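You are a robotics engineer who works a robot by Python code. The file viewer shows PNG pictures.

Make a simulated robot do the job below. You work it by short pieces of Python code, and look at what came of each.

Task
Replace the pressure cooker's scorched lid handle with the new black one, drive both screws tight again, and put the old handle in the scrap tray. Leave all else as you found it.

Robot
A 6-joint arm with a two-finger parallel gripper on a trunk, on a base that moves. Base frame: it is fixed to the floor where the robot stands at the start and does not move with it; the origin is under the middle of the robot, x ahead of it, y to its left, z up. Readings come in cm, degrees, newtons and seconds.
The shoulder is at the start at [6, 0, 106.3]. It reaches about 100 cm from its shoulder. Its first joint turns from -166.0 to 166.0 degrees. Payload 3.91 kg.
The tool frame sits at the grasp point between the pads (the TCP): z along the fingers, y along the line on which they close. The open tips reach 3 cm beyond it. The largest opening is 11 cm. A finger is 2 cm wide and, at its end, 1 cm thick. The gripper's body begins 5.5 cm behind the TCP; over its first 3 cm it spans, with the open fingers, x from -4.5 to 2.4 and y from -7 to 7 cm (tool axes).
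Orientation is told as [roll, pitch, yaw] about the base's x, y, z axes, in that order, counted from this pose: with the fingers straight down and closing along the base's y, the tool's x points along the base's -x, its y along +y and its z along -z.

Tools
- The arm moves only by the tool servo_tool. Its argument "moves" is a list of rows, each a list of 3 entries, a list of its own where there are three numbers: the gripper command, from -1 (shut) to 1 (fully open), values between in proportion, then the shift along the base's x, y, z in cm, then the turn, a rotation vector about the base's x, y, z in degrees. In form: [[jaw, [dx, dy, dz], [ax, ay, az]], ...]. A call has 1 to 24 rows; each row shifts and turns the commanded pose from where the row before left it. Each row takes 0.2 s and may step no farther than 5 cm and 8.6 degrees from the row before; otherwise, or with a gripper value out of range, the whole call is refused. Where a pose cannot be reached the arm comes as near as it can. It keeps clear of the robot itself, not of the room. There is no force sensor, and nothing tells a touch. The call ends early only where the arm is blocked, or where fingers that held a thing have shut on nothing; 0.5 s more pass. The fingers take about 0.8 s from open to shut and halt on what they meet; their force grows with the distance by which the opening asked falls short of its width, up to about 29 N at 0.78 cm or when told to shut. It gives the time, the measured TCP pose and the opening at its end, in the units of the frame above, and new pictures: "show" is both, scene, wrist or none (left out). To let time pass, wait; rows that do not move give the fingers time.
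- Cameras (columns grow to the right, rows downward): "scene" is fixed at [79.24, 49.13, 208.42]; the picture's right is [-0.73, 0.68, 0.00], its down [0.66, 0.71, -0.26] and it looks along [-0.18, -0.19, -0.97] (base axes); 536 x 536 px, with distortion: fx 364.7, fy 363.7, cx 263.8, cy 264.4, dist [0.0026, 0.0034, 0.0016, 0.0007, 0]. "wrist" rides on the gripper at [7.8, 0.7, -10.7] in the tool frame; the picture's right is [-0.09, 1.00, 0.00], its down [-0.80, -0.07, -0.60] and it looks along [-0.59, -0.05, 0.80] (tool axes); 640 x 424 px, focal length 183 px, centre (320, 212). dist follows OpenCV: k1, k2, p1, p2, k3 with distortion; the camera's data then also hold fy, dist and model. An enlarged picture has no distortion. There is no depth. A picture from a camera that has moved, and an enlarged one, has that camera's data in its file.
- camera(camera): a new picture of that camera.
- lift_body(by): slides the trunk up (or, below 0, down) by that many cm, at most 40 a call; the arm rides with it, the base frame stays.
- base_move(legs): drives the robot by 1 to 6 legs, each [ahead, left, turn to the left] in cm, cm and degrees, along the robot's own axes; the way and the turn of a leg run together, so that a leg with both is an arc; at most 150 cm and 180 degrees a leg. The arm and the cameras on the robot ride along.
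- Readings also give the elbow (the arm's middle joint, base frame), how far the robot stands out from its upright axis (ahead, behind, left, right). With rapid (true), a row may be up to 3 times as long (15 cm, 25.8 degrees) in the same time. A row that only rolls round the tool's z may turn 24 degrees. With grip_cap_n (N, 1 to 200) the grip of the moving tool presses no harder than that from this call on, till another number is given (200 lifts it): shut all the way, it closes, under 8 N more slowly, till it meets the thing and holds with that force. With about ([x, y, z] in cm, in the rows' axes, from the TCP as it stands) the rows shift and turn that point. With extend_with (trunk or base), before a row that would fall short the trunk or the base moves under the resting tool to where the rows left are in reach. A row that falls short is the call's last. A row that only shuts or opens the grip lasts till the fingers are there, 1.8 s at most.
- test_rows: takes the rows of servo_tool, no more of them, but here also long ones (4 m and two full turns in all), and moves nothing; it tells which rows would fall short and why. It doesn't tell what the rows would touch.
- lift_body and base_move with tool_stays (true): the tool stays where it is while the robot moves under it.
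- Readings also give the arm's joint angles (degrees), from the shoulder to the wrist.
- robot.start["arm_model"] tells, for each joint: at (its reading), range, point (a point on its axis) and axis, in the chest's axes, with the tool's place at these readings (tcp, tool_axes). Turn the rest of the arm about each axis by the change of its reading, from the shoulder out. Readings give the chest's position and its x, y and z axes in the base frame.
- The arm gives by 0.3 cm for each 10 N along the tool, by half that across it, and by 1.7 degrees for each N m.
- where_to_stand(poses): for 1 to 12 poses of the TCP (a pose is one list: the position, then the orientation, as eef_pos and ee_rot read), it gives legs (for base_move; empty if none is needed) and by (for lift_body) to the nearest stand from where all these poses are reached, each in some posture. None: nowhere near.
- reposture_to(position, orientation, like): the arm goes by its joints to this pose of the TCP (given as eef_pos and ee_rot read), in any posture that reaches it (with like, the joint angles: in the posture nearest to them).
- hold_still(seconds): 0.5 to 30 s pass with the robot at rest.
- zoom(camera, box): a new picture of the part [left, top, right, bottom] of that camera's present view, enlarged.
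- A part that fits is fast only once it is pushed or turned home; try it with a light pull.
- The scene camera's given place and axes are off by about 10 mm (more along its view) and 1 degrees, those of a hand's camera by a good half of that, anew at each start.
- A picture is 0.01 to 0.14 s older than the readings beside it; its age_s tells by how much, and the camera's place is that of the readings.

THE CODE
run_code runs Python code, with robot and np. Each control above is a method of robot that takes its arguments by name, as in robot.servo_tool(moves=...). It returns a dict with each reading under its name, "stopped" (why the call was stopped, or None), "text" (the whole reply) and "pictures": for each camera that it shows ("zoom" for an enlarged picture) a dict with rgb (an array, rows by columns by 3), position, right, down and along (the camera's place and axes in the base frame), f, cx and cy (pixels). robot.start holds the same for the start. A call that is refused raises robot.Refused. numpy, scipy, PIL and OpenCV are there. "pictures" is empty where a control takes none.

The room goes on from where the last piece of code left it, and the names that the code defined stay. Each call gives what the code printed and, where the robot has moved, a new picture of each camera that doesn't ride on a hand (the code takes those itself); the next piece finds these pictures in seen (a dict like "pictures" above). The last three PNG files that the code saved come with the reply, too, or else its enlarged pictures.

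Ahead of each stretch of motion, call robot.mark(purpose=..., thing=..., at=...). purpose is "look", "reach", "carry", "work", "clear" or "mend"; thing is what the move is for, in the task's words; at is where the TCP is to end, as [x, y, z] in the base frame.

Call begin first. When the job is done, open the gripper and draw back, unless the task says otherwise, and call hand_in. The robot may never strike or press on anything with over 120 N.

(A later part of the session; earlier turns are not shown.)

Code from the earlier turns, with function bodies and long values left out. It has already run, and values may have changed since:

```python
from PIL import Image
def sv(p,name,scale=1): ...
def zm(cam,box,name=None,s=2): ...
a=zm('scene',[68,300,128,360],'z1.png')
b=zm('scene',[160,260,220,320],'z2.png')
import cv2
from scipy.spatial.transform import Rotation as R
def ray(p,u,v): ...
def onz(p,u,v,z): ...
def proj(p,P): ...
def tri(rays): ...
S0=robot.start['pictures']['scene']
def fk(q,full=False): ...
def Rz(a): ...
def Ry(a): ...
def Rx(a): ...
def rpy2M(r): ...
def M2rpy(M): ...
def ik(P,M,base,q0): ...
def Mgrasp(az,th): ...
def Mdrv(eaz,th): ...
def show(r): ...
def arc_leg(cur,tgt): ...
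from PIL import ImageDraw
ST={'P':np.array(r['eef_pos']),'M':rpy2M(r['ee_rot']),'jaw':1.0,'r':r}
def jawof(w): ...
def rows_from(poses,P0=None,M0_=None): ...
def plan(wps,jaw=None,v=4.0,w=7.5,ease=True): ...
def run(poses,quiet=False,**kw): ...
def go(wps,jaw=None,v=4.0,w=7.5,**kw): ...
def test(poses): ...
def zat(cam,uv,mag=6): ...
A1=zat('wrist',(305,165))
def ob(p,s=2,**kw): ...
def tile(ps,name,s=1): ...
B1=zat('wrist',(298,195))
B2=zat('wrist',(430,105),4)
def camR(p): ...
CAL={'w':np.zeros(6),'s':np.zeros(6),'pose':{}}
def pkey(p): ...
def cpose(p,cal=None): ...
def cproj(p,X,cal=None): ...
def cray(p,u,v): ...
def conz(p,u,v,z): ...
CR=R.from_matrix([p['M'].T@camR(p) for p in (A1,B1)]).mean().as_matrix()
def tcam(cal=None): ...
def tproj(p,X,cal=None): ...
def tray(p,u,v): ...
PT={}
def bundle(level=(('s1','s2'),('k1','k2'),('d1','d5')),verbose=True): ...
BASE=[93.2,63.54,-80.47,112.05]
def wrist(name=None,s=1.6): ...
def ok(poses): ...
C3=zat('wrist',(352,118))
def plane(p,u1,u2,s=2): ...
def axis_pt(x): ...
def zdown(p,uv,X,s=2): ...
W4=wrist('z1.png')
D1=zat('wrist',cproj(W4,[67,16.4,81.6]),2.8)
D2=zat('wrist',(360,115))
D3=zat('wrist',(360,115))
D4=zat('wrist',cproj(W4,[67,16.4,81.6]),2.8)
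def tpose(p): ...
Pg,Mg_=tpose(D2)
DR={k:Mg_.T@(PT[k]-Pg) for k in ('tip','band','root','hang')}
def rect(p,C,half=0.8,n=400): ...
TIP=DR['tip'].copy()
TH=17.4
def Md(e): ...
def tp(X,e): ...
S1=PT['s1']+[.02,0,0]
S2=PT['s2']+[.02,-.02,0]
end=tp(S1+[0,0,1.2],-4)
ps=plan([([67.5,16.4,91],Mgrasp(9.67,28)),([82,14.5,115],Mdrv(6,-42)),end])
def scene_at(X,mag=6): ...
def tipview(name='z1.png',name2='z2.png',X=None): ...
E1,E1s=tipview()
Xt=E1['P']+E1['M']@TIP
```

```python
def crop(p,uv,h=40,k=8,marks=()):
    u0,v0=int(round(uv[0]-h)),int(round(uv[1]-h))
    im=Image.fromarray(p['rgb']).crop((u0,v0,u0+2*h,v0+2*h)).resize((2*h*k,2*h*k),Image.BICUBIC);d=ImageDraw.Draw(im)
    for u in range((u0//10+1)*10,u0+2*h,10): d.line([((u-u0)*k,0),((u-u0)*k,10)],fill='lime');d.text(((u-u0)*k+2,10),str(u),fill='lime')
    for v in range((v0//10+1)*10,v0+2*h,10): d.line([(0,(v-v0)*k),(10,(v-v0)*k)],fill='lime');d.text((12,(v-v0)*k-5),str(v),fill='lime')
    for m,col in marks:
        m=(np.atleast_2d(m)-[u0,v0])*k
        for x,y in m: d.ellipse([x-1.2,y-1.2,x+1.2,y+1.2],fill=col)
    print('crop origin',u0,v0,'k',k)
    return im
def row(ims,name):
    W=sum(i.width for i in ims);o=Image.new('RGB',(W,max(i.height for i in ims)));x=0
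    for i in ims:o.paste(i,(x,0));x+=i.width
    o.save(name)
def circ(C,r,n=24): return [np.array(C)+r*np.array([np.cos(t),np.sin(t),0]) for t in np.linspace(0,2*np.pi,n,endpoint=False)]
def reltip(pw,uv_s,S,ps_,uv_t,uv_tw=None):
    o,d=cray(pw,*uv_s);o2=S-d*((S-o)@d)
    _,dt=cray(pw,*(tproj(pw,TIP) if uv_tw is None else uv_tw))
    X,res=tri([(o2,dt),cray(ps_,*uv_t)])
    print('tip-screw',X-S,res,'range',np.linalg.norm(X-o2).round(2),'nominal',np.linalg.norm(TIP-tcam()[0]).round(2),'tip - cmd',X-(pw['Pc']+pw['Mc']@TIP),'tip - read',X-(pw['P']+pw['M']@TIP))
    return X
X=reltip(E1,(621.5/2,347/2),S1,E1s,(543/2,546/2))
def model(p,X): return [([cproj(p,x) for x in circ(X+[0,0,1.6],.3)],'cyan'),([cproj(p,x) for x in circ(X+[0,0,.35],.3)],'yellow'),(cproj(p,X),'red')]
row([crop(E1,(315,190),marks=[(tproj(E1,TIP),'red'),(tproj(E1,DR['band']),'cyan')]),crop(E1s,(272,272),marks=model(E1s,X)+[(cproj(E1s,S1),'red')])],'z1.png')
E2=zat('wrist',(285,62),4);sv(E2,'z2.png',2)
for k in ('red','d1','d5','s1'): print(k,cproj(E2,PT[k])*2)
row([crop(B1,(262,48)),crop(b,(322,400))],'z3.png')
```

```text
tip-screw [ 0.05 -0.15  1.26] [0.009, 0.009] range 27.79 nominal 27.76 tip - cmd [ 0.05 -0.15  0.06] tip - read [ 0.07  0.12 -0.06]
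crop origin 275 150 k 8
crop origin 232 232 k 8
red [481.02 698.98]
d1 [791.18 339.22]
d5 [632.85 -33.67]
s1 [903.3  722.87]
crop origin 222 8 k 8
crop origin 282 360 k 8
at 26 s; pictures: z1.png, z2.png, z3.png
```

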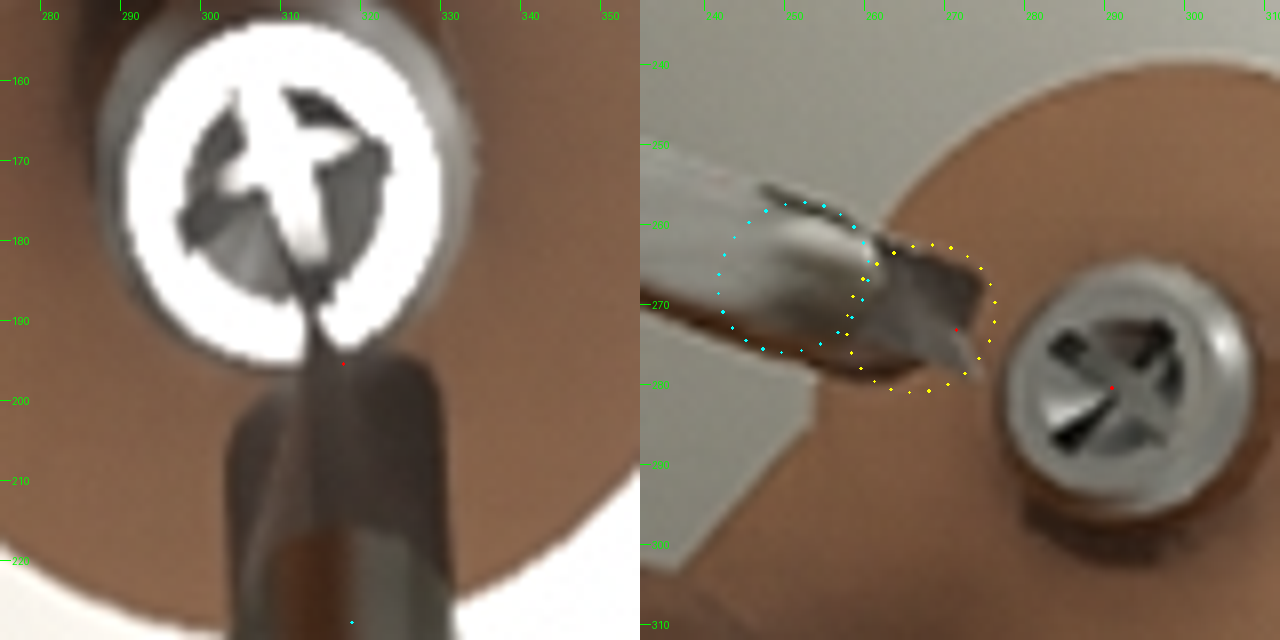

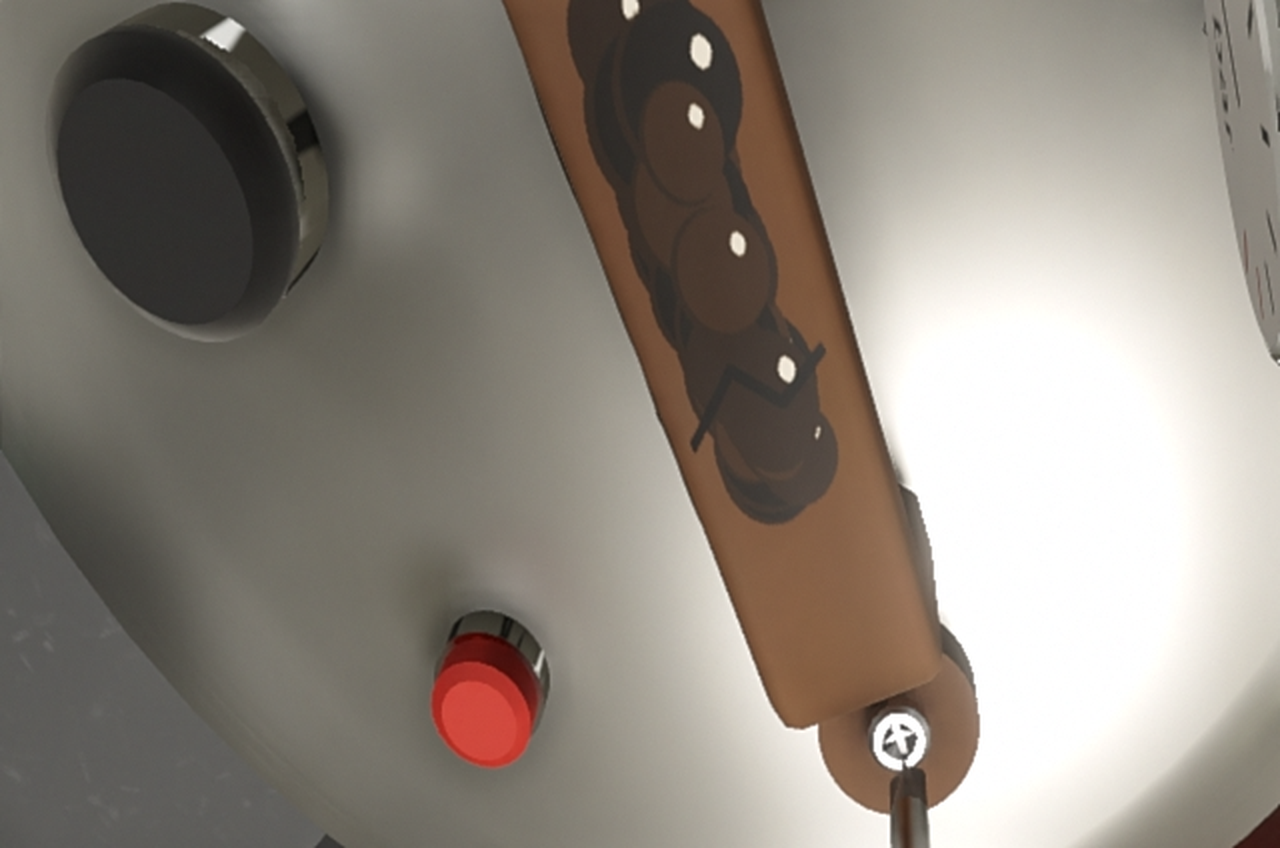

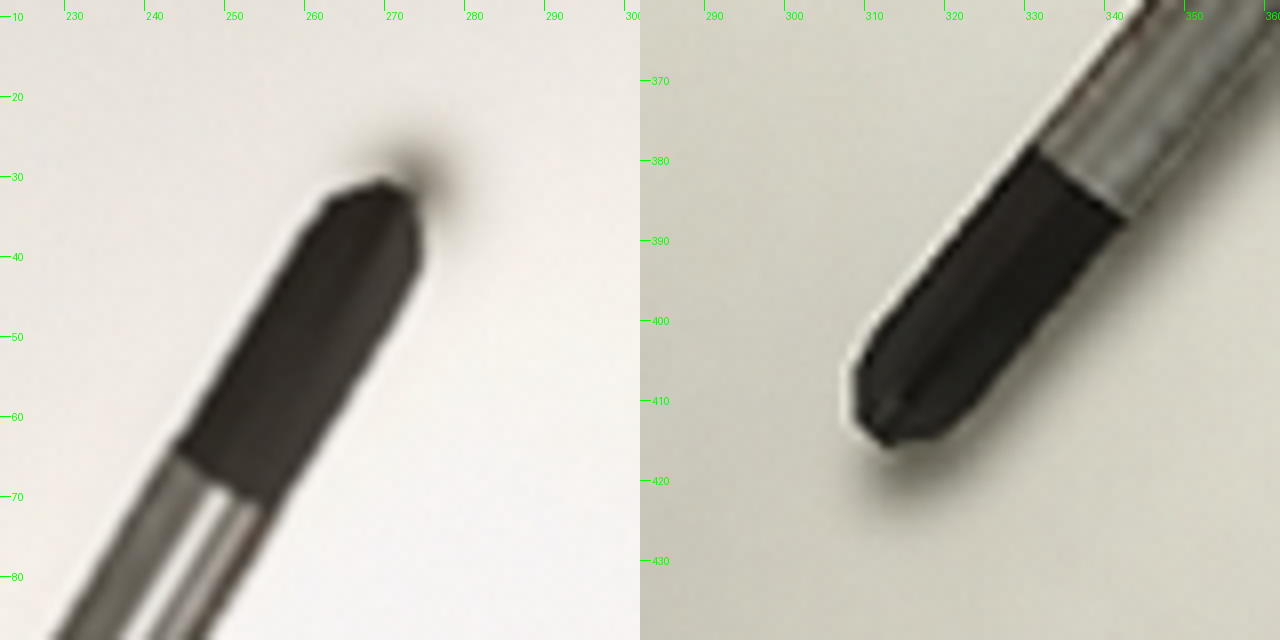

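```python
rr=robot.camera(camera='wrist');print(rr['text'],[k for k in rr])
for p in (A1,B1,C3,D2,D3,E1,E2):
    print(p['M'].T@(p['position']-p['P']),R.from_matrix(p['M'].T@camR(p)@CR.T).as_rotvec(degrees=True),'cmd-read',p['Pc']-p['P'],R.from_matrix(p['Mc']@p['M'].T).as_rotvec(degrees=True))
print(ST['r']['text'])
```

```text
taken ['stopped', 'text', 'taken', 'pictures']
[  7.79   0.62 -10.56] [ 0.05  0.07 -0.06] cmd-read [ 0.06  0.05 -0.22] [-0.2  -0.25 -0.2 ]
[  7.93   0.6  -10.87] [-0.05 -0.07  0.06] cmd-read [ 0.09  0.14 -0.11] [-0.21  0.06 -0.22]
[  7.63   0.52 -10.6 ] [-0.09  0.   -0.12] cmd-read [0. 0. 0.] [0. 0. 0.]
[  7.78   0.62 -10.74] [-0.06  0.05  0.06] cmd-read [0.03 0.04 0.09] [-0.18 -0.03  0.21]
[  7.79   0.61 -10.73] [-0.11  0.05  0.08] cmd-read [0.03 0.06 0.1 ] [-0.18 -0.03  0.11]
[  7.65   0.42 -10.73] [ 0.06  0.03 -0.11] cmd-read [ 0.01  0.09 -0.11] [ 0.57 -0.04  0.12]
[  7.65   0.42 -10.73] [ 0.06  0.03 -0.11] cmd-read [ 0.01  0.09 -0.11] [ 0.57 -0.04  0.12]
time_s: 26.0
eef_pos: [102.44, 8.95, 119.76]
ee_rot: [0.6, -17.4, 175.7]
gripper_width: 3.28
joint angles: [-14.1, 29.0, 0.0, 76.4, -15.7, 82.7, 120.8]
elbow: [100.75, 42.46, 152.11]
joints allow a turn about the tool's z of: [50.0, -290.0]
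trunk travel left (down, up): [-53.6, 0.4]
robot x, y, heading: [93.16, 63.23, -80.4]
stands out: [61.8, 28.0, 28.0, 28.0]
chest position: [93.09, 63.25, 112.09]
chest axes: [[0.1655, -0.9862, -0.001], [0.9862, 0.1655, -0.0002], [0.0004, -0.001, 1.0]]
at 26 s; pictures: none, as the robot has not moved
```

```python
CT=np.array([7.77,0.6,-10.7])
def hand(p):
    if 'hand' not in p:
        Mi=camR(p)@CR.T;M=R.from_matrix([Mi,Mi,p['M']]).mean().as_matrix()
        p['hand']=((p['position']-M@CT+p['P'])/2,M)
    return p['hand']
def cpose(p,cal=None):
    cal=cal or CAL
    if p['cam']!='wrist':
        x=cal['s'];A=camR(p);return np.array(p['position'])+A@x[:3],A@R.from_rotvec(x[3:],degrees=True).as_matrix()
    P,M=hand(p);e=cal['pose'].get(pkey(p))
    if e is not None: P=P+e[:3];M=R.from_rotvec(e[3:],degrees=True).as_matrix()@M
    ot,At=tcam(cal);return P+M@ot,M@At
ob(E1,s=1,s1=(310.4,174.2));ob(E2,red=(484,724),d1=(786.5,368.5),d2=(738,243),d3=(696,115),d4=(701,51))
bundle()
Pg,Mg_=tpose(D2);DR={k:Mg_.T@(PT[k]-Pg) for k in ('tip','band','root','hang')};print(DR)
S1=PT['s1'].copy();S2=PT['s2']+[.02,-.02,0]
o,dd=tray(E1,316.3,195.5);TIP=o+dd*np.linalg.norm(DR['tip']-o);print('TIP',TIP,tproj(E1,DR['tip']))
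X=reltip(E1,(310.4,174.2),S1,E1s,(271.5,272))
```

```text
cost 22.908795278949555 w [-0.14 -0.28  0.19  0.14 -0.05 -0.3 ] +- [0.03 0.03 0.05 0.1  0.09 0.13] s [ 0.8  -0.23  1.03  0.08 -0.15 -0.55]
  pose [ 53.    13.61 101.23] [-0.01 -0.03 -0.   -0.    0.04 -0.05]
  pose [59.13 14.43 93.42] [-0.01  0.05  0.03 -0.01 -0.03  0.02]
  pose [ 94.01  18.51 122.41] [ 0.01 -0.01 -0.05  0.   -0.    0.01]
  pose [112.9    7.85 127.71] [ 0.06  0.02 -0.    0.01 -0.09 -0.06]
  pose [117.21  21.03 130.79] [-0.05 -0.02  0.02 -0.04  0.05  0.08]
band [81.94 18.99 80.62] +- [0.05 0.05 0.06] res [0.1, 1.4, 0.5, 0.3]
c1 [78.4  10.65 80.41] +- [0.05 0.05 0.06] res [0.4, 0.4, 0.7, 0.5, 0.5]
c2 [78.9   7.66 80.43] +- [0.05 0.05 0.07] res [0.5, 0.5, 0.2, 0.3]
d1 [107.85   9.65 103.86] +- [0.04 0.05 0.07] res [0.1, 0.2, 0.0, 0.2]
d2 [109.07   9.96 103.86] +- [0.04 0.05 0.07] res [0.4, 0.3, 0.1, 0.1]
d3 [110.18  10.16 103.85] +- [0.04 0.05 0.07] res [0.3, 0.2, 0.0, 0.0]
d4 [110.65   9.97 103.86] +- [0.04 0.05 0.07] res [0.2, 0.3, 0.0, 0.1]
d5 [111.1   10.64 103.86] +- [0.04 0.05 0.07] res [0.4, 0.3, 0.2]
h2 [72.41  9.39 81.27] +- [0.06 0.06 0.1 ] res [0.4, 0.2, 0.6]
hang [64.74 16.35 83.12] +- [0.05 0.04 0.08] res [0.7, 0.5, 0.4, 0.2]
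k1 [80.14  9.42 81.18] +- [0.05 0.05 0.06] res [0.1, 0.6, 0.4, 0.2, 0.3]
k2 [84.83 10.25 81.19] +- [0.05 0.06 0.06] res [0.6, 0.7, 1.2, 0.6, 0.6]
red [103.57  15.85 100.88] +- [0.04 0.04 0.07] res [1.5, 0.6, 1.1, 1.5]
root [73.56 17.55 81.26] +- [0.13 0.05 0.2 ] res [0.3, 0.3]
s1 [101.98   9.13 100.54] +- [0.04 0.04 0.07] res [1.0, 0.2, 0.6, 0.4]
s2 [114.37  11.29 100.53] +- [0.05 0.06 0.07] res [0.6, 0.5]
tip [83.5  19.25 80.44] +- [0.05 0.05 0.07] res [0.6, 0.3, 0.3]
fing [array([ 0.35, -1.73]), array([2.84, 1.32]), array([-0.2 , -1.35]), array([0.03, 4.16]), array([ 2.8 , -1.21]), array([-2.56, -0.65])]
{'tip': array([ 4.99, -0.05, 17.18]), 'band': array([ 4.57, -0.05, 15.65]), 'root': array([ 1.99, -0.01,  7.52]), 'hang': array([ 0.39, -0.28, -1.43])}
TIP [ 4.99 -0.09 17.18] [317.81 195.17]
tip-screw [ 0.06 -0.15  1.28] [0.037, 0.037] range 27.83 nominal 27.72 tip - cmd [-0.03 -0.17  0.05] tip - read [-0.01  0.1  -0.06]
at 26 s; pictures: none, as the robot has not moved
```

```python
def ctip(): return ST['P']+ST['M']@TIP
def nudge(*ds,**kw):
    P=ST['P'].copy();ps=[]
    for d_ in ds: P=P+np.array(d_,float);ps.append((P,ST['M'],ST['jaw']))
    return run(ps,**kw)
def look(S,name='z1.png',h=55,k=6):
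    p=zat('wrist',(319,108));s=scene_at(S,9)
    P,M=hand(p);print('hand-cmd',P-ST['P'],R.from_matrix(M@ST['M'].T).as_rotvec(degrees=True),'tip est - S',P+M@TIP-S,'tip cmd - S',ctip()-S)
    row([crop(p,(316,190),h,k,marks=[(tproj(p,TIP),'red')]),crop(s,cproj(s,S),h,k,marks=[(cproj(s,S),'red')])],name)
    return p,s
robot.mark(purpose='work',thing='first screw: seat the screwdriver and unscrew',at=[float(x) for x in ST['P']+[-.05,.15,-1.7]])
nudge([-.05,.15,-.6],[0,0,-.5],[0,0,-.3],[0,0,-.2])
F1,F1s=look(S1)
```

```text
t 27.3 pos [102.46, 9.28, 118.26] dp [0.06 0.09 0.21] dr [-0.56  0.14 -0.12] w 3.28 q [-14.2, 29.6, 0.0, 78.2, -15.9, 80.3, 121.7] chest 112.1
hand-cmd [0.02 0.06 0.21] [-0.61  0.18 -0.12] tip est - S [ 0.    0.04 -0.16] tip cmd - S [ 0.04  0.17 -0.38]
crop origin 261 135 k 6
crop origin 214 212 k 6
at 27 s; pictures: scene, z1.png
```

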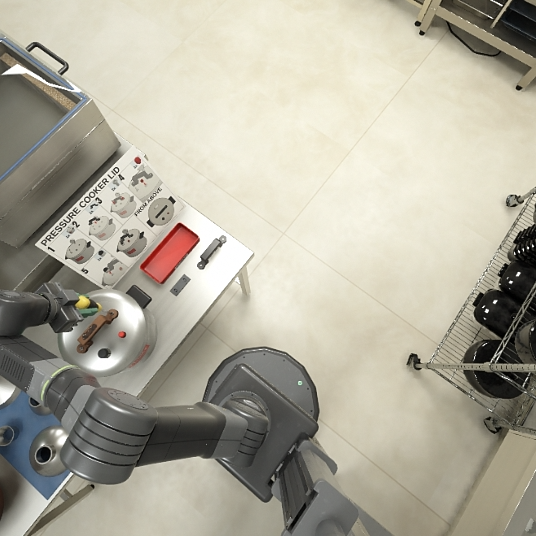

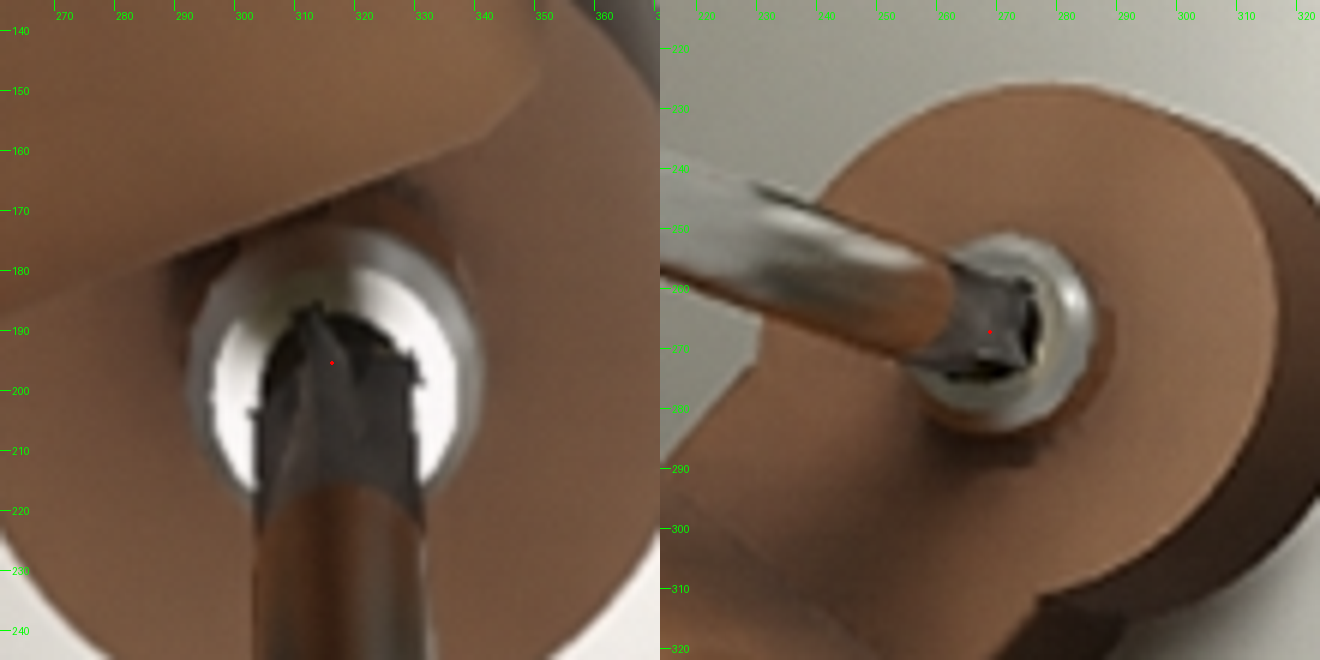

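```python
ST['e']=-4.0
def turn_poses(e1,X1,step=8.4,pre=None):
    e0=ST['e'];X0=ctip();ps=[]
    if pre is not None:
        for d_ in pre: X0=X0+np.array(d_,float);ps.append((*tp(X0,e0),ST['jaw']))
    n=int(np.ceil(abs(e1-e0)/step))+1
    wt=np.ones(n);wt[0]=wt[-1]=.5;s=np.cumsum(wt)/wt.sum()
    return ps+[(*tp(X0+(np.array(X1)-X0)*x,e0+(e1-e0)*x),ST['jaw']) for x in s]
def turn(e1,X1,step=8.4,pre=None,**kw):
    ps=ok(turn_poses(e1,X1,step,pre));r=run(ps,**kw);ST['e']=e1;return r
turn(62,S1+[.02,.1,-.58],pre=[[0,0,-.22]])
F2,F2s=look(S1)
```

```text
every row is in reach
t 29.8 pos [102.4, 9.7, 118.35] dp [0.14 0.18 0.51] dr [-0.93  0.17  0.09] w 3.28 q [-13.5, 21.1, 0.0, 90.5, -16.6, 57.4, 58.6] chest 112.02
hand-cmd [0.06 0.14 0.47] [-0.94  0.16  0.08] tip est - S [ 0.03 -0.05 -0.1 ] tip cmd - S [ 0.02  0.1  -0.58]
crop origin 261 135 k 6
crop origin 214 212 k 6
at 30 s; pictures: scene, z1.png
```

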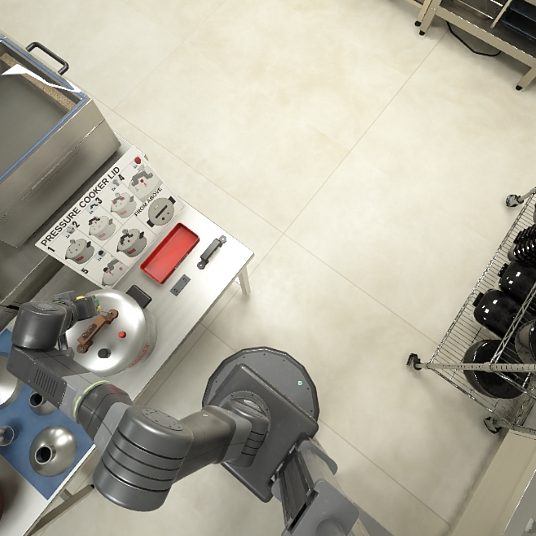

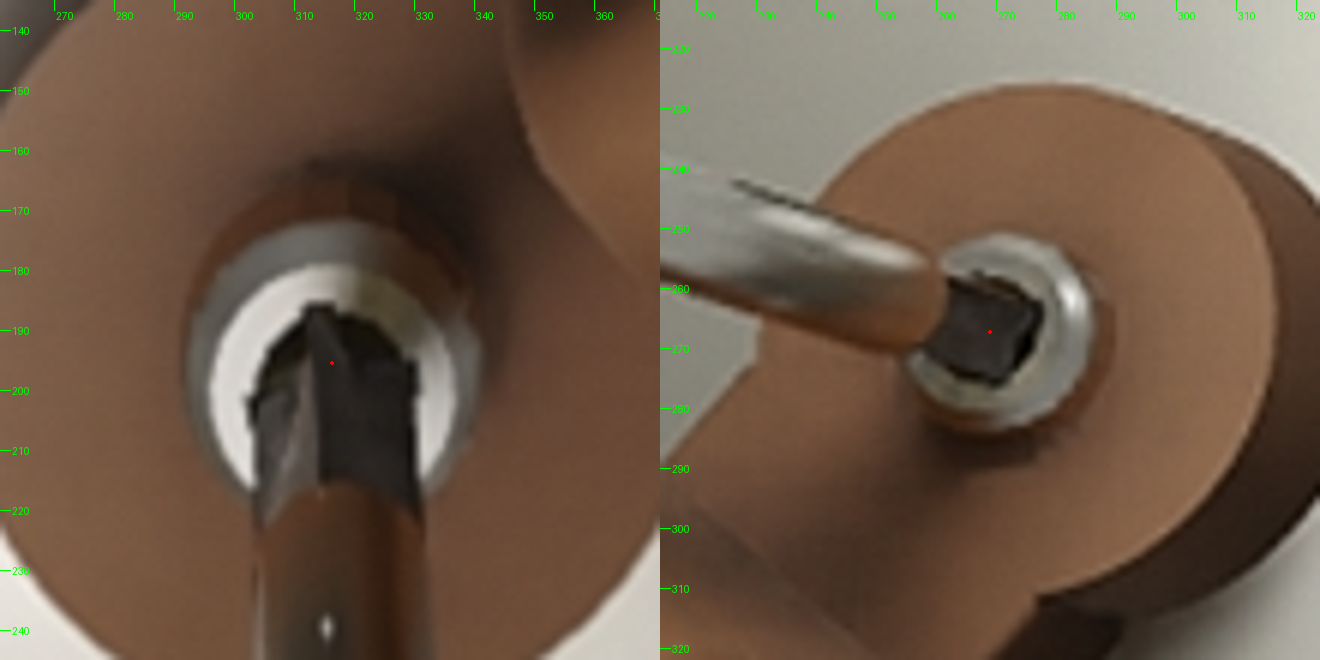

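```python
turn(272,S1+[.0,.1,-.42])
F3,F3s=look(S1)
sv(F3,'z2.png',2)
```

```text
every row is in reach
t 32.8 pos [101.63, 9.42, 118.18] dp [-0.02  0.03  0.26] dr [-0.16 -0.27 -0.23] w 3.28 q [0.1, 24.1, 0.0, 79.9, 17.4, 69.7, -72.7] chest 111.92
t 35.7 pos [102.0, 8.74, 118.32] dp [ 0.09 -0.1   0.32] dr [-0.3  -0.01 -0.  ] w 3.28 q [-5.5, 35.0, 0.0, 65.9, 4.0, 95.8, -167.1] chest 111.92
hand-cmd [-0.02 -0.03  0.37] [-0.21 -0.12 -0.09] tip est - S [ 0.02  0.   -0.05] tip cmd - S [ 0.    0.1  -0.42]
crop origin 261 135 k 6
crop origin 214 212 k 6
at 36 s; pictures: scene, z1.png, z2.png
```

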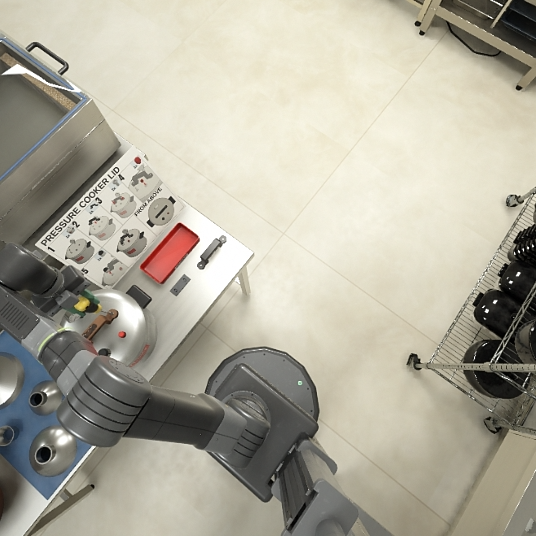

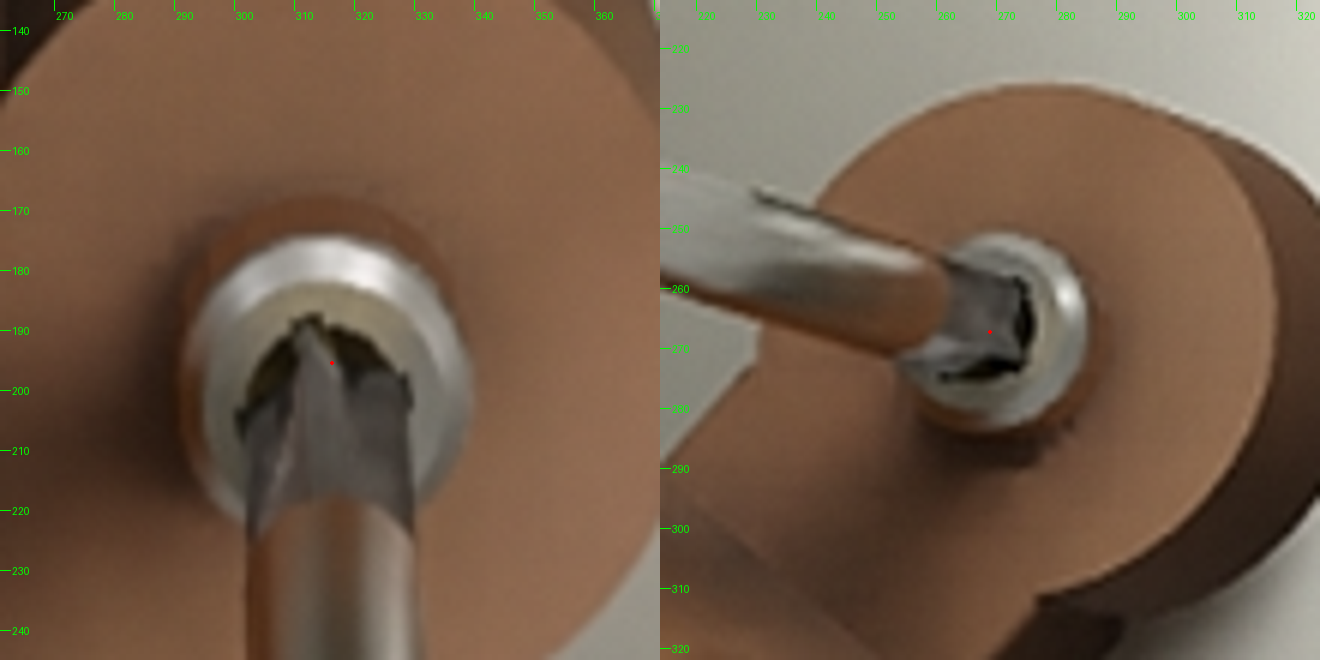

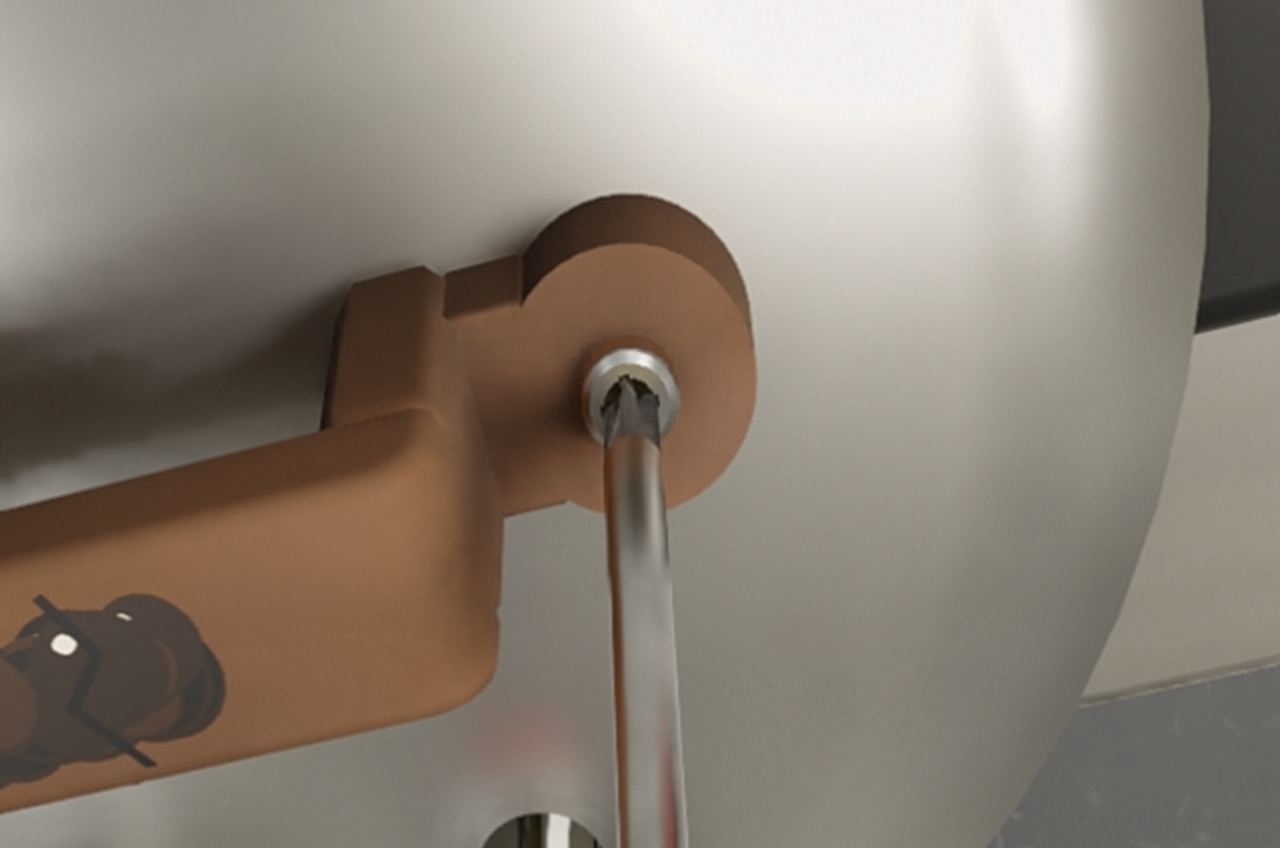

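```python
nudge([0,0,.45],[0,0,.55])
F4,F4s=look(S1)
```

```text
t 37.0 pos [101.96, 8.93, 119.06] dp [0.05 0.09 0.06] dr [ 0.09  0.29 -0.11] w 3.28 q [-5.6, 34.7, 0.0, 65.2, 3.7, 97.1, -166.9] chest 111.92
hand-cmd [-0.09  0.09  0.11] [ 0.06  0.27 -0.03] tip est - S [-0.17  0.21  0.69] tip cmd - S [0.   0.1  0.58]
crop origin 261 135 k 6
crop origin 214 212 k 6
at 37 s; pictures: scene, z1.png
```

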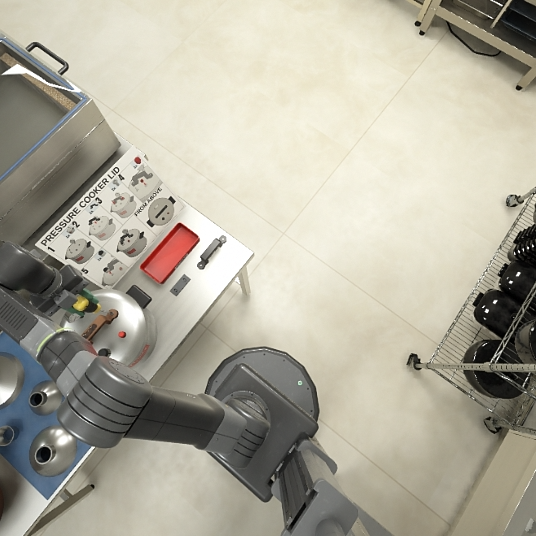

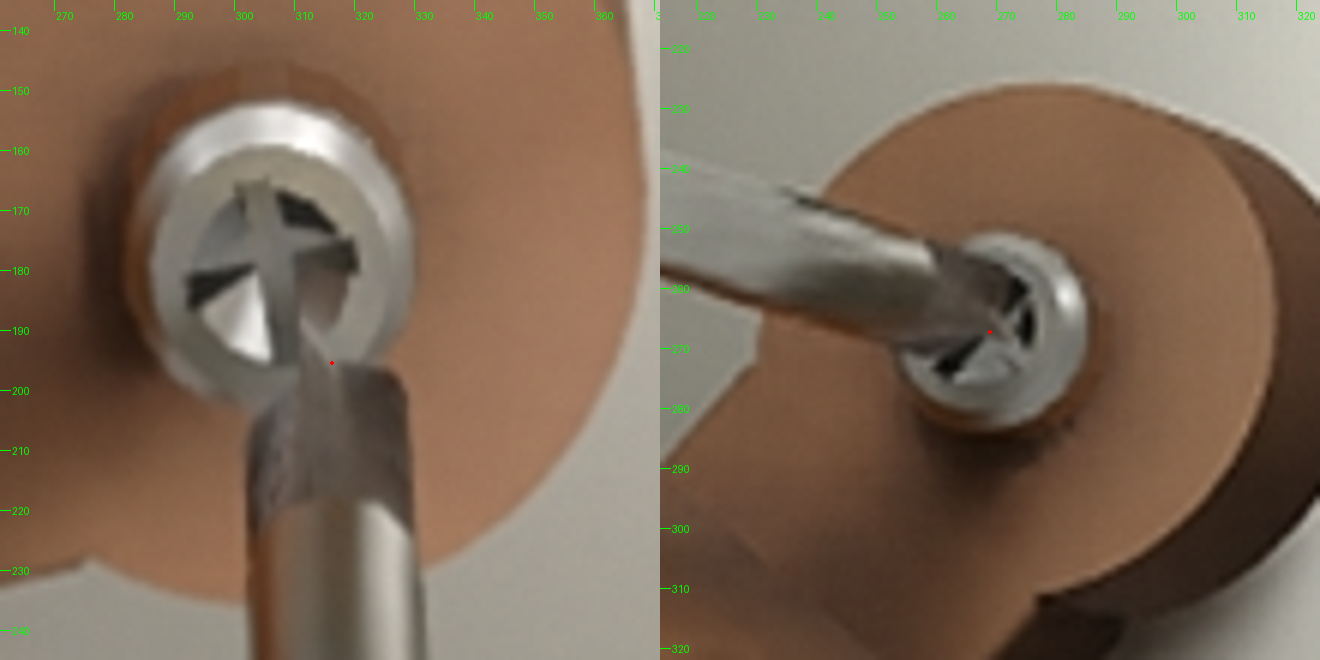

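```python
def settip(p,u,v):
    global TIP
    o,dd=tray(p,u,v);TIP=o+dd*np.linalg.norm(TIP-o);print('TIP',TIP)
settip(F4,315.1,197.4)
def off(p,uv,z):
    P,M=hand(p);X=conz(p,uv[0],uv[1],z);d=P+M@TIP-X;print('tip - target',d,'target',X);return d
off(F4,(306.2,180.5),S1[2]+.07)
turn(2,S1+[.03,.1,.55])
F5,F5s=look(S1)
```

```text
TIP [ 4.95 -0.11 17.18]
tip - target [-0.18  0.08  0.63] target [102.02   9.29 100.61]
every row is in reach
t 40.8 pos [101.66, 9.71, 119.05] dp [-0.13  0.11  0.07] dr [ 0.35 -0.33  0.05] w 3.28 q [-2.7, 20.3, 0.0, 84.7, 11.6, 61.2, -39.0] chest 111.92
t 44.5 pos [102.4, 9.02, 118.96] dp [-0.03 -0.11  0.  ] dr [-0.01  0.3  -0.2 ] w 3.28 q [-14.4, 28.8, 0.0, 78.3, -16.6, 80.1, 115.9] chest 111.92
hand-cmd [ 0.01 -0.08  0.01] [-0.01  0.23 -0.11] tip est - S [-0.03  0.02  0.56] tip cmd - S [0.03 0.1  0.55]
crop origin 261 135 k 6
crop origin 214 212 k 6
at 45 s; pictures: scene, z1.png
```

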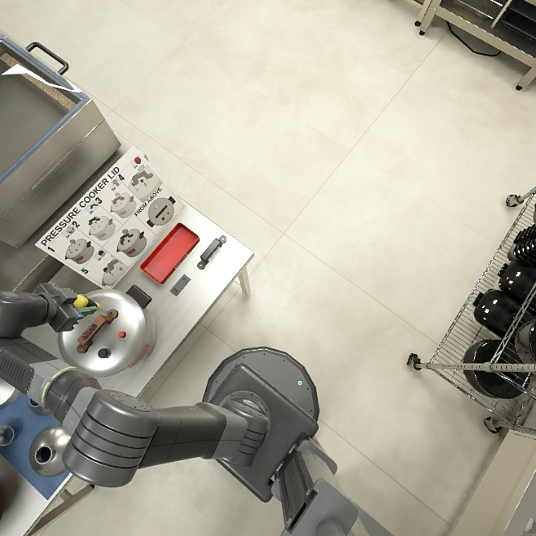

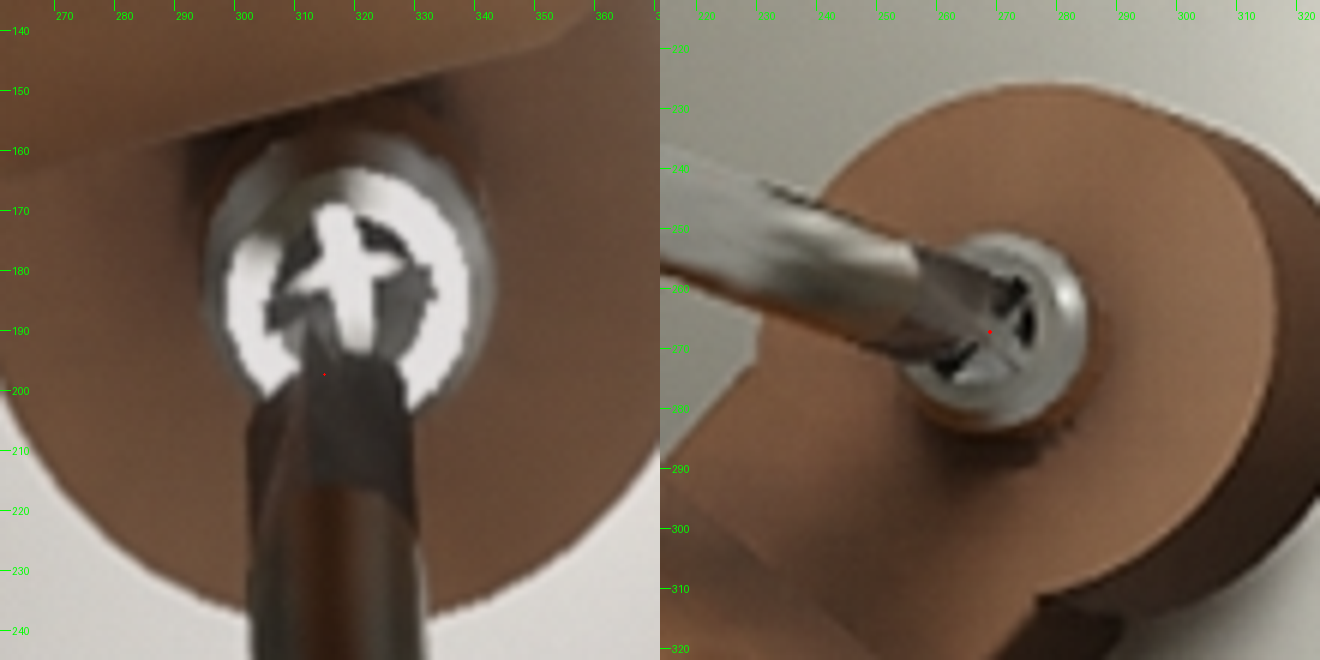

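```python
settip(F5,315.3,195.0)
d=off(F5,(318.8,184.5),S1[2]+.07)
turn(272,S1+[.06,.05,-.33],pre=[[-d[0]*.8,-d[1]*.8,-.35],[0,0,-.35],[0,0,-.27]])
F6,F6s=look(S1)
nudge([0,0,.4],[0,0,.5])
F7,F7s=look(S1,'z2.png')
```

```text
TIP [ 5.   -0.11 17.18]
tip - target [-0.    0.08  0.47] target [102.     9.05 100.61]
every row is in reach
t 48.8 pos [101.76, 9.5, 118.43] dp [-0.14 -0.02  0.39] dr [-0.47 -0.37 -0.32] w 3.28 q [-4.1, 20.0, 0.0, 86.9, 8.8, 57.0, -28.6] chest 111.92
t 52.6 pos [101.93, 8.77, 118.36] dp [-0.02 -0.03  0.26] dr [-0.1  -0.1  -0.23] w 3.28 q [-5.4, 35.1, 0.0, 65.6, 4.0, 96.1, -167.0] chest 111.92
hand-cmd [-0.13 -0.02  0.35] [-0.04 -0.07 -0.22] tip est - S [-0.05  0.01  0.02] tip cmd - S [ 0.06  0.05 -0.33]
crop origin 261 135 k 6
crop origin 214 212 k 6
t 53.3 pos [101.79, 8.78, 118.93] dp [-0.16 -0.02 -0.07] dr [ 0.09  0.29 -0.21] w 3.28 q [-5.6, 34.8, 0.0, 65.2, 3.6, 97.1, -166.8] chest 111.91
hand-cmd [-0.24  0.04 -0.06] [ 0.12  0.29 -0.15] tip est - S [-0.27  0.13  0.51] tip cmd - S [0.06 0.05 0.57]
crop origin 261 135 k 6
crop origin 214 212 k 6
at 53 s; pictures: scene, z1.png, z2.png
```

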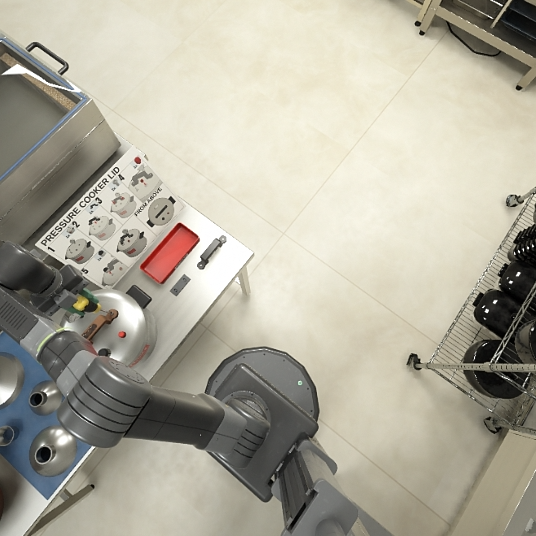

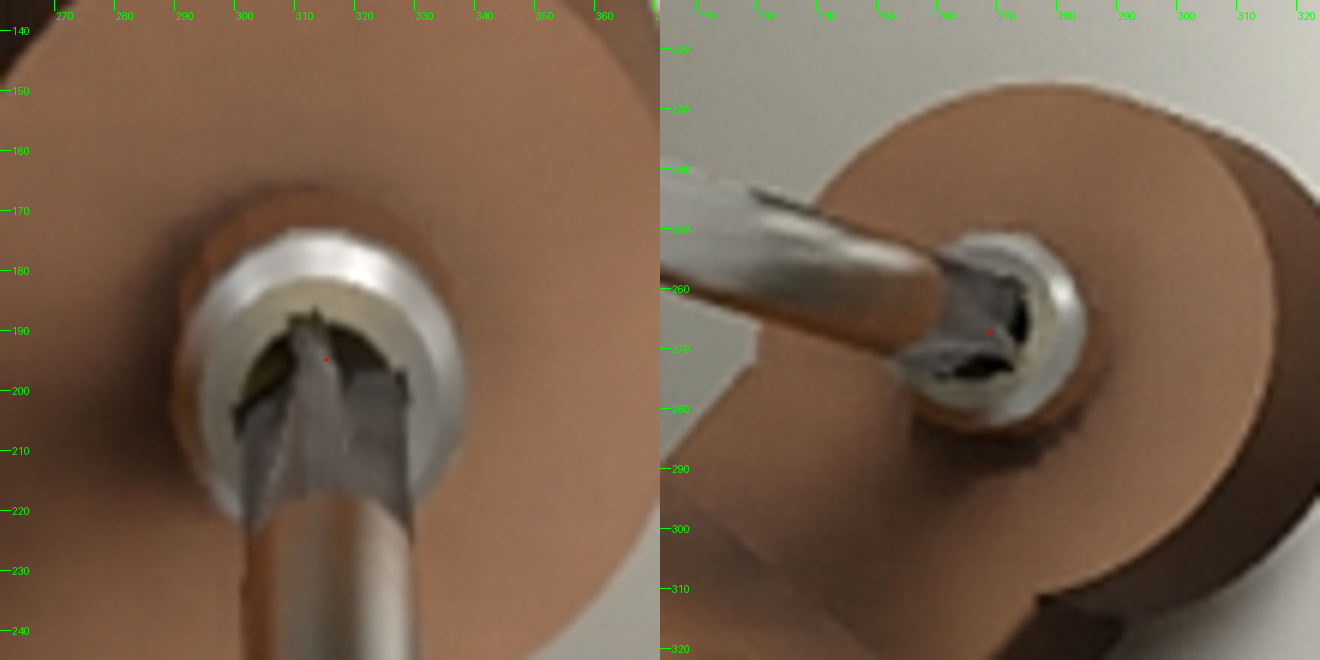

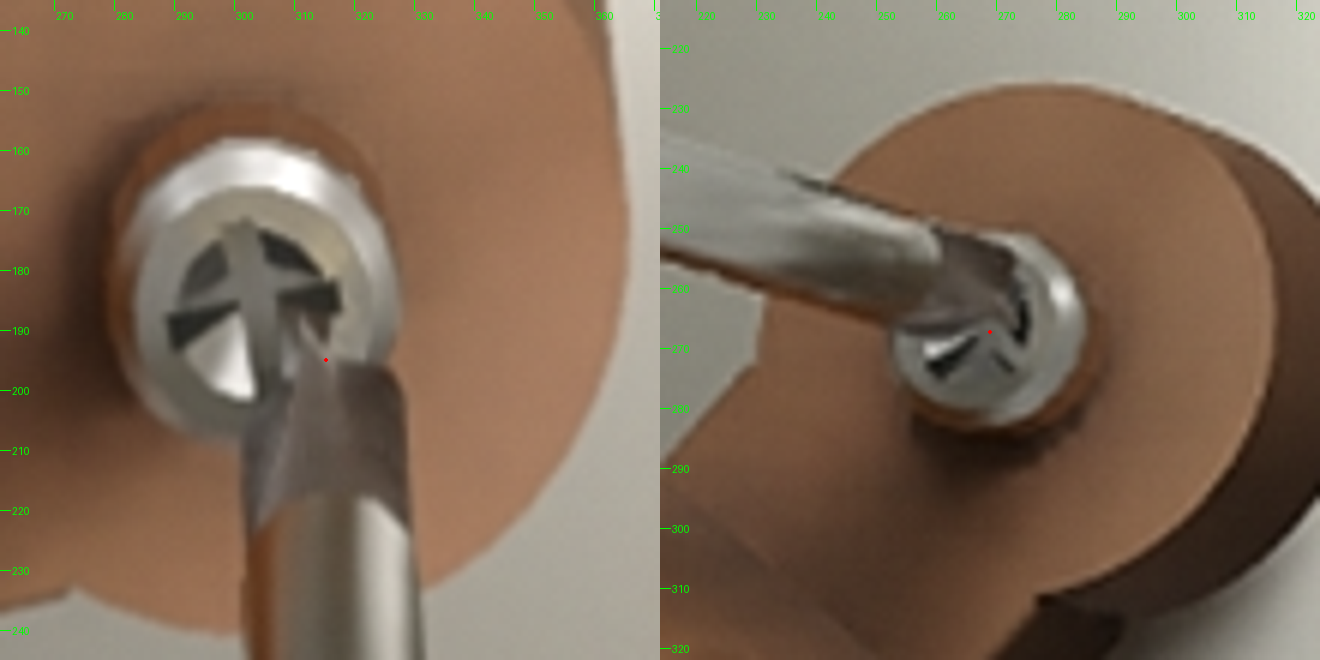

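```python
from scipy.ndimage import map_coordinates, gaussian_filter
def headpatch(p,C,angs=(40,220),rr=(.36,.51)):
    A,Rr=np.meshgrid(np.radians(np.arange(angs[0],angs[1],3)),np.arange(rr[0],rr[1],.012))
    o,M=cpose(p);D=(np.stack([C[0]+Rr*np.cos(A),C[1]+Rr*np.sin(A),np.full_like(A,C[2])],-1)-o)@M
    u=p['cx']+p['f']*D[...,0]/D[...,2]-.5;v=p['cy']+p['f']*D[...,1]/D[...,2]-.5
    return np.stack([map_coordinates(p['rgb'][...,c].astype(float),[v,u],order=1) for c in range(3)])
def rise(p,ref,S,Sref=None,**kw):
    T=headpatch(ref,S if Sref is None else Sref,rr=(.36,.58));T=T-T.mean();zs=np.arange(-.3,1.2,.005);sc=[]
    for z in zs:
        Q=headpatch(p,S+[0,0,z],rr=(.36,.58));Q=Q-Q.mean();sc.append((Q*T).sum()/np.sqrt((Q*Q).sum()*(T*T).sum()))
    i=int(np.argmax(sc));return round(float(zs[i]),3),round(float(sc[i]),3)
for n,p in dict(F1=F1s,F2=F2s,F3=F3s,F4=F4s,F5=F5s,F6=F6s,F7=F7s).items(): print(n,rise(p,E1s,S1))
```

```text
F1 (-0.01, 0.95)
F2 (0.005, 0.965)
F3 (0.06, 0.956)
F4 (0.065, 0.966)
F5 (0.065, 0.971)
F6 (0.13, 0.945)
F7 (0.12, 0.916)
at 53 s; pictures: none, as the robot has not moved
```

```python
def tmatch(p,ref,uv,box=(-26,-28,26,-2),srch=30):
    u,v=int(round(uv[0])),int(round(uv[1]))
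    T=ref['rgb'][v+box[1]:v+box[3],u+box[0]:u+box[2]];I=p['rgb'][v+box[1]-srch:v+box[3]+srch,u+box[0]-srch:u+box[2]+srch]
    T=cv2.resize(T,None,fx=4,fy=4,interpolation=cv2.INTER_CUBIC);I=cv2.resize(I,None,fx=4,fy=4,interpolation=cv2.INTER_CUBIC)
    m=cv2.matchTemplate(I,T,cv2.TM_CCOEFF_NORMED);_,s,_,l=cv2.minMaxLoc(m)
    return np.array(uv)+np.array(l)/4-srch,s
def stroke_out(S,h,e0,e1,ref,refuv,sref,hov=(.03,.03),endo=(.12,.02)):
    turn(e0,S+[hov[0],hov[1],h+.45],quiet=True)
    p,s=look(S,'z1.png');uv,sc=tmatch(p,ref,refuv);print('screw px',uv,sc)
    d=off(p,uv,S[2]+h)
    if sc<.8 or np.linalg.norm(d[:2])>.4: raise RuntimeError('check')
    turn(e1,S+[endo[0],endo[1],h+.06-.45],pre=[[-d[0]*.9,-d[1]*.9,-.3],[0,0,-.35],[0,0,-.25]])
    p2,s2=look(S,'z2.png');r2=rise(s2,sref,S);print('rise',r2)
    return p,s,p2,s2
F8=stroke_out(S1,.125,2,272,F5,(318.8,184.5),E1s)
nudge([0,0,.4],[0,0,.5])
F9,F9s=look(S1,'z3.png');print(rise(F9s,E1s,S1))
```

```text
every row is in reach
hand-cmd [-0.17 -0.   -0.05] [-0.26 -0.04 -0.26] tip est - S [-0.13 -0.05  0.52] tip cmd - S [0.03 0.03 0.58]
crop origin 261 135 k 6
crop origin 214 212 k 6
screw px [316.8 184. ] 0.989736795425415
tip - target [-0.05  0.04  0.4 ] target [101.91   9.03 100.66]
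every row is in reach
t 65.3 pos [101.72, 9.5, 118.43] dp [-0.21  0.02  0.3 ] dr [-0.56 -0.58  0.11] w 3.28 q [-3.9, 19.9, 0.0, 87.0, 9.3, 57.0, -29.4] chest 111.92
t 69.1 pos [101.91, 8.85, 118.54] dp [-0.1   0.08  0.38] dr [ 0.1  0.  -0.4] w 3.28 q [-5.5, 35.2, 0.0, 65.4, 4.1, 96.4, -166.6] chest 111.92
hand-cmd [-0.18  0.12  0.35] [ 0.07 -0.04 -0.43] tip est - S [-0.04  0.16  0.09] tip cmd - S [ 0.12  0.02 -0.26]
crop origin 261 135 k 6
crop origin 214 212 k 6
rise (0.205, 0.95)
t 70.0 pos [101.93, 8.86, 119.1] dp [-0.08  0.09  0.04] dr [0.29 0.2  0.06] w 3.28 q [-5.7, 34.9, 0.0, 65.2, 3.7, 97.3, -166.9] chest 111.91
hand-cmd [-0.14  0.13 -0.04] [0.3  0.3  0.09] tip est - S [-0.12  0.24  0.59] tip cmd - S [0.12 0.02 0.64]
crop origin 261 135 k 6
crop origin 214 212 k 6
(0.2, 0.955)
at 70 s; pictures: scene, z1.png, z2.png, z3.png
```

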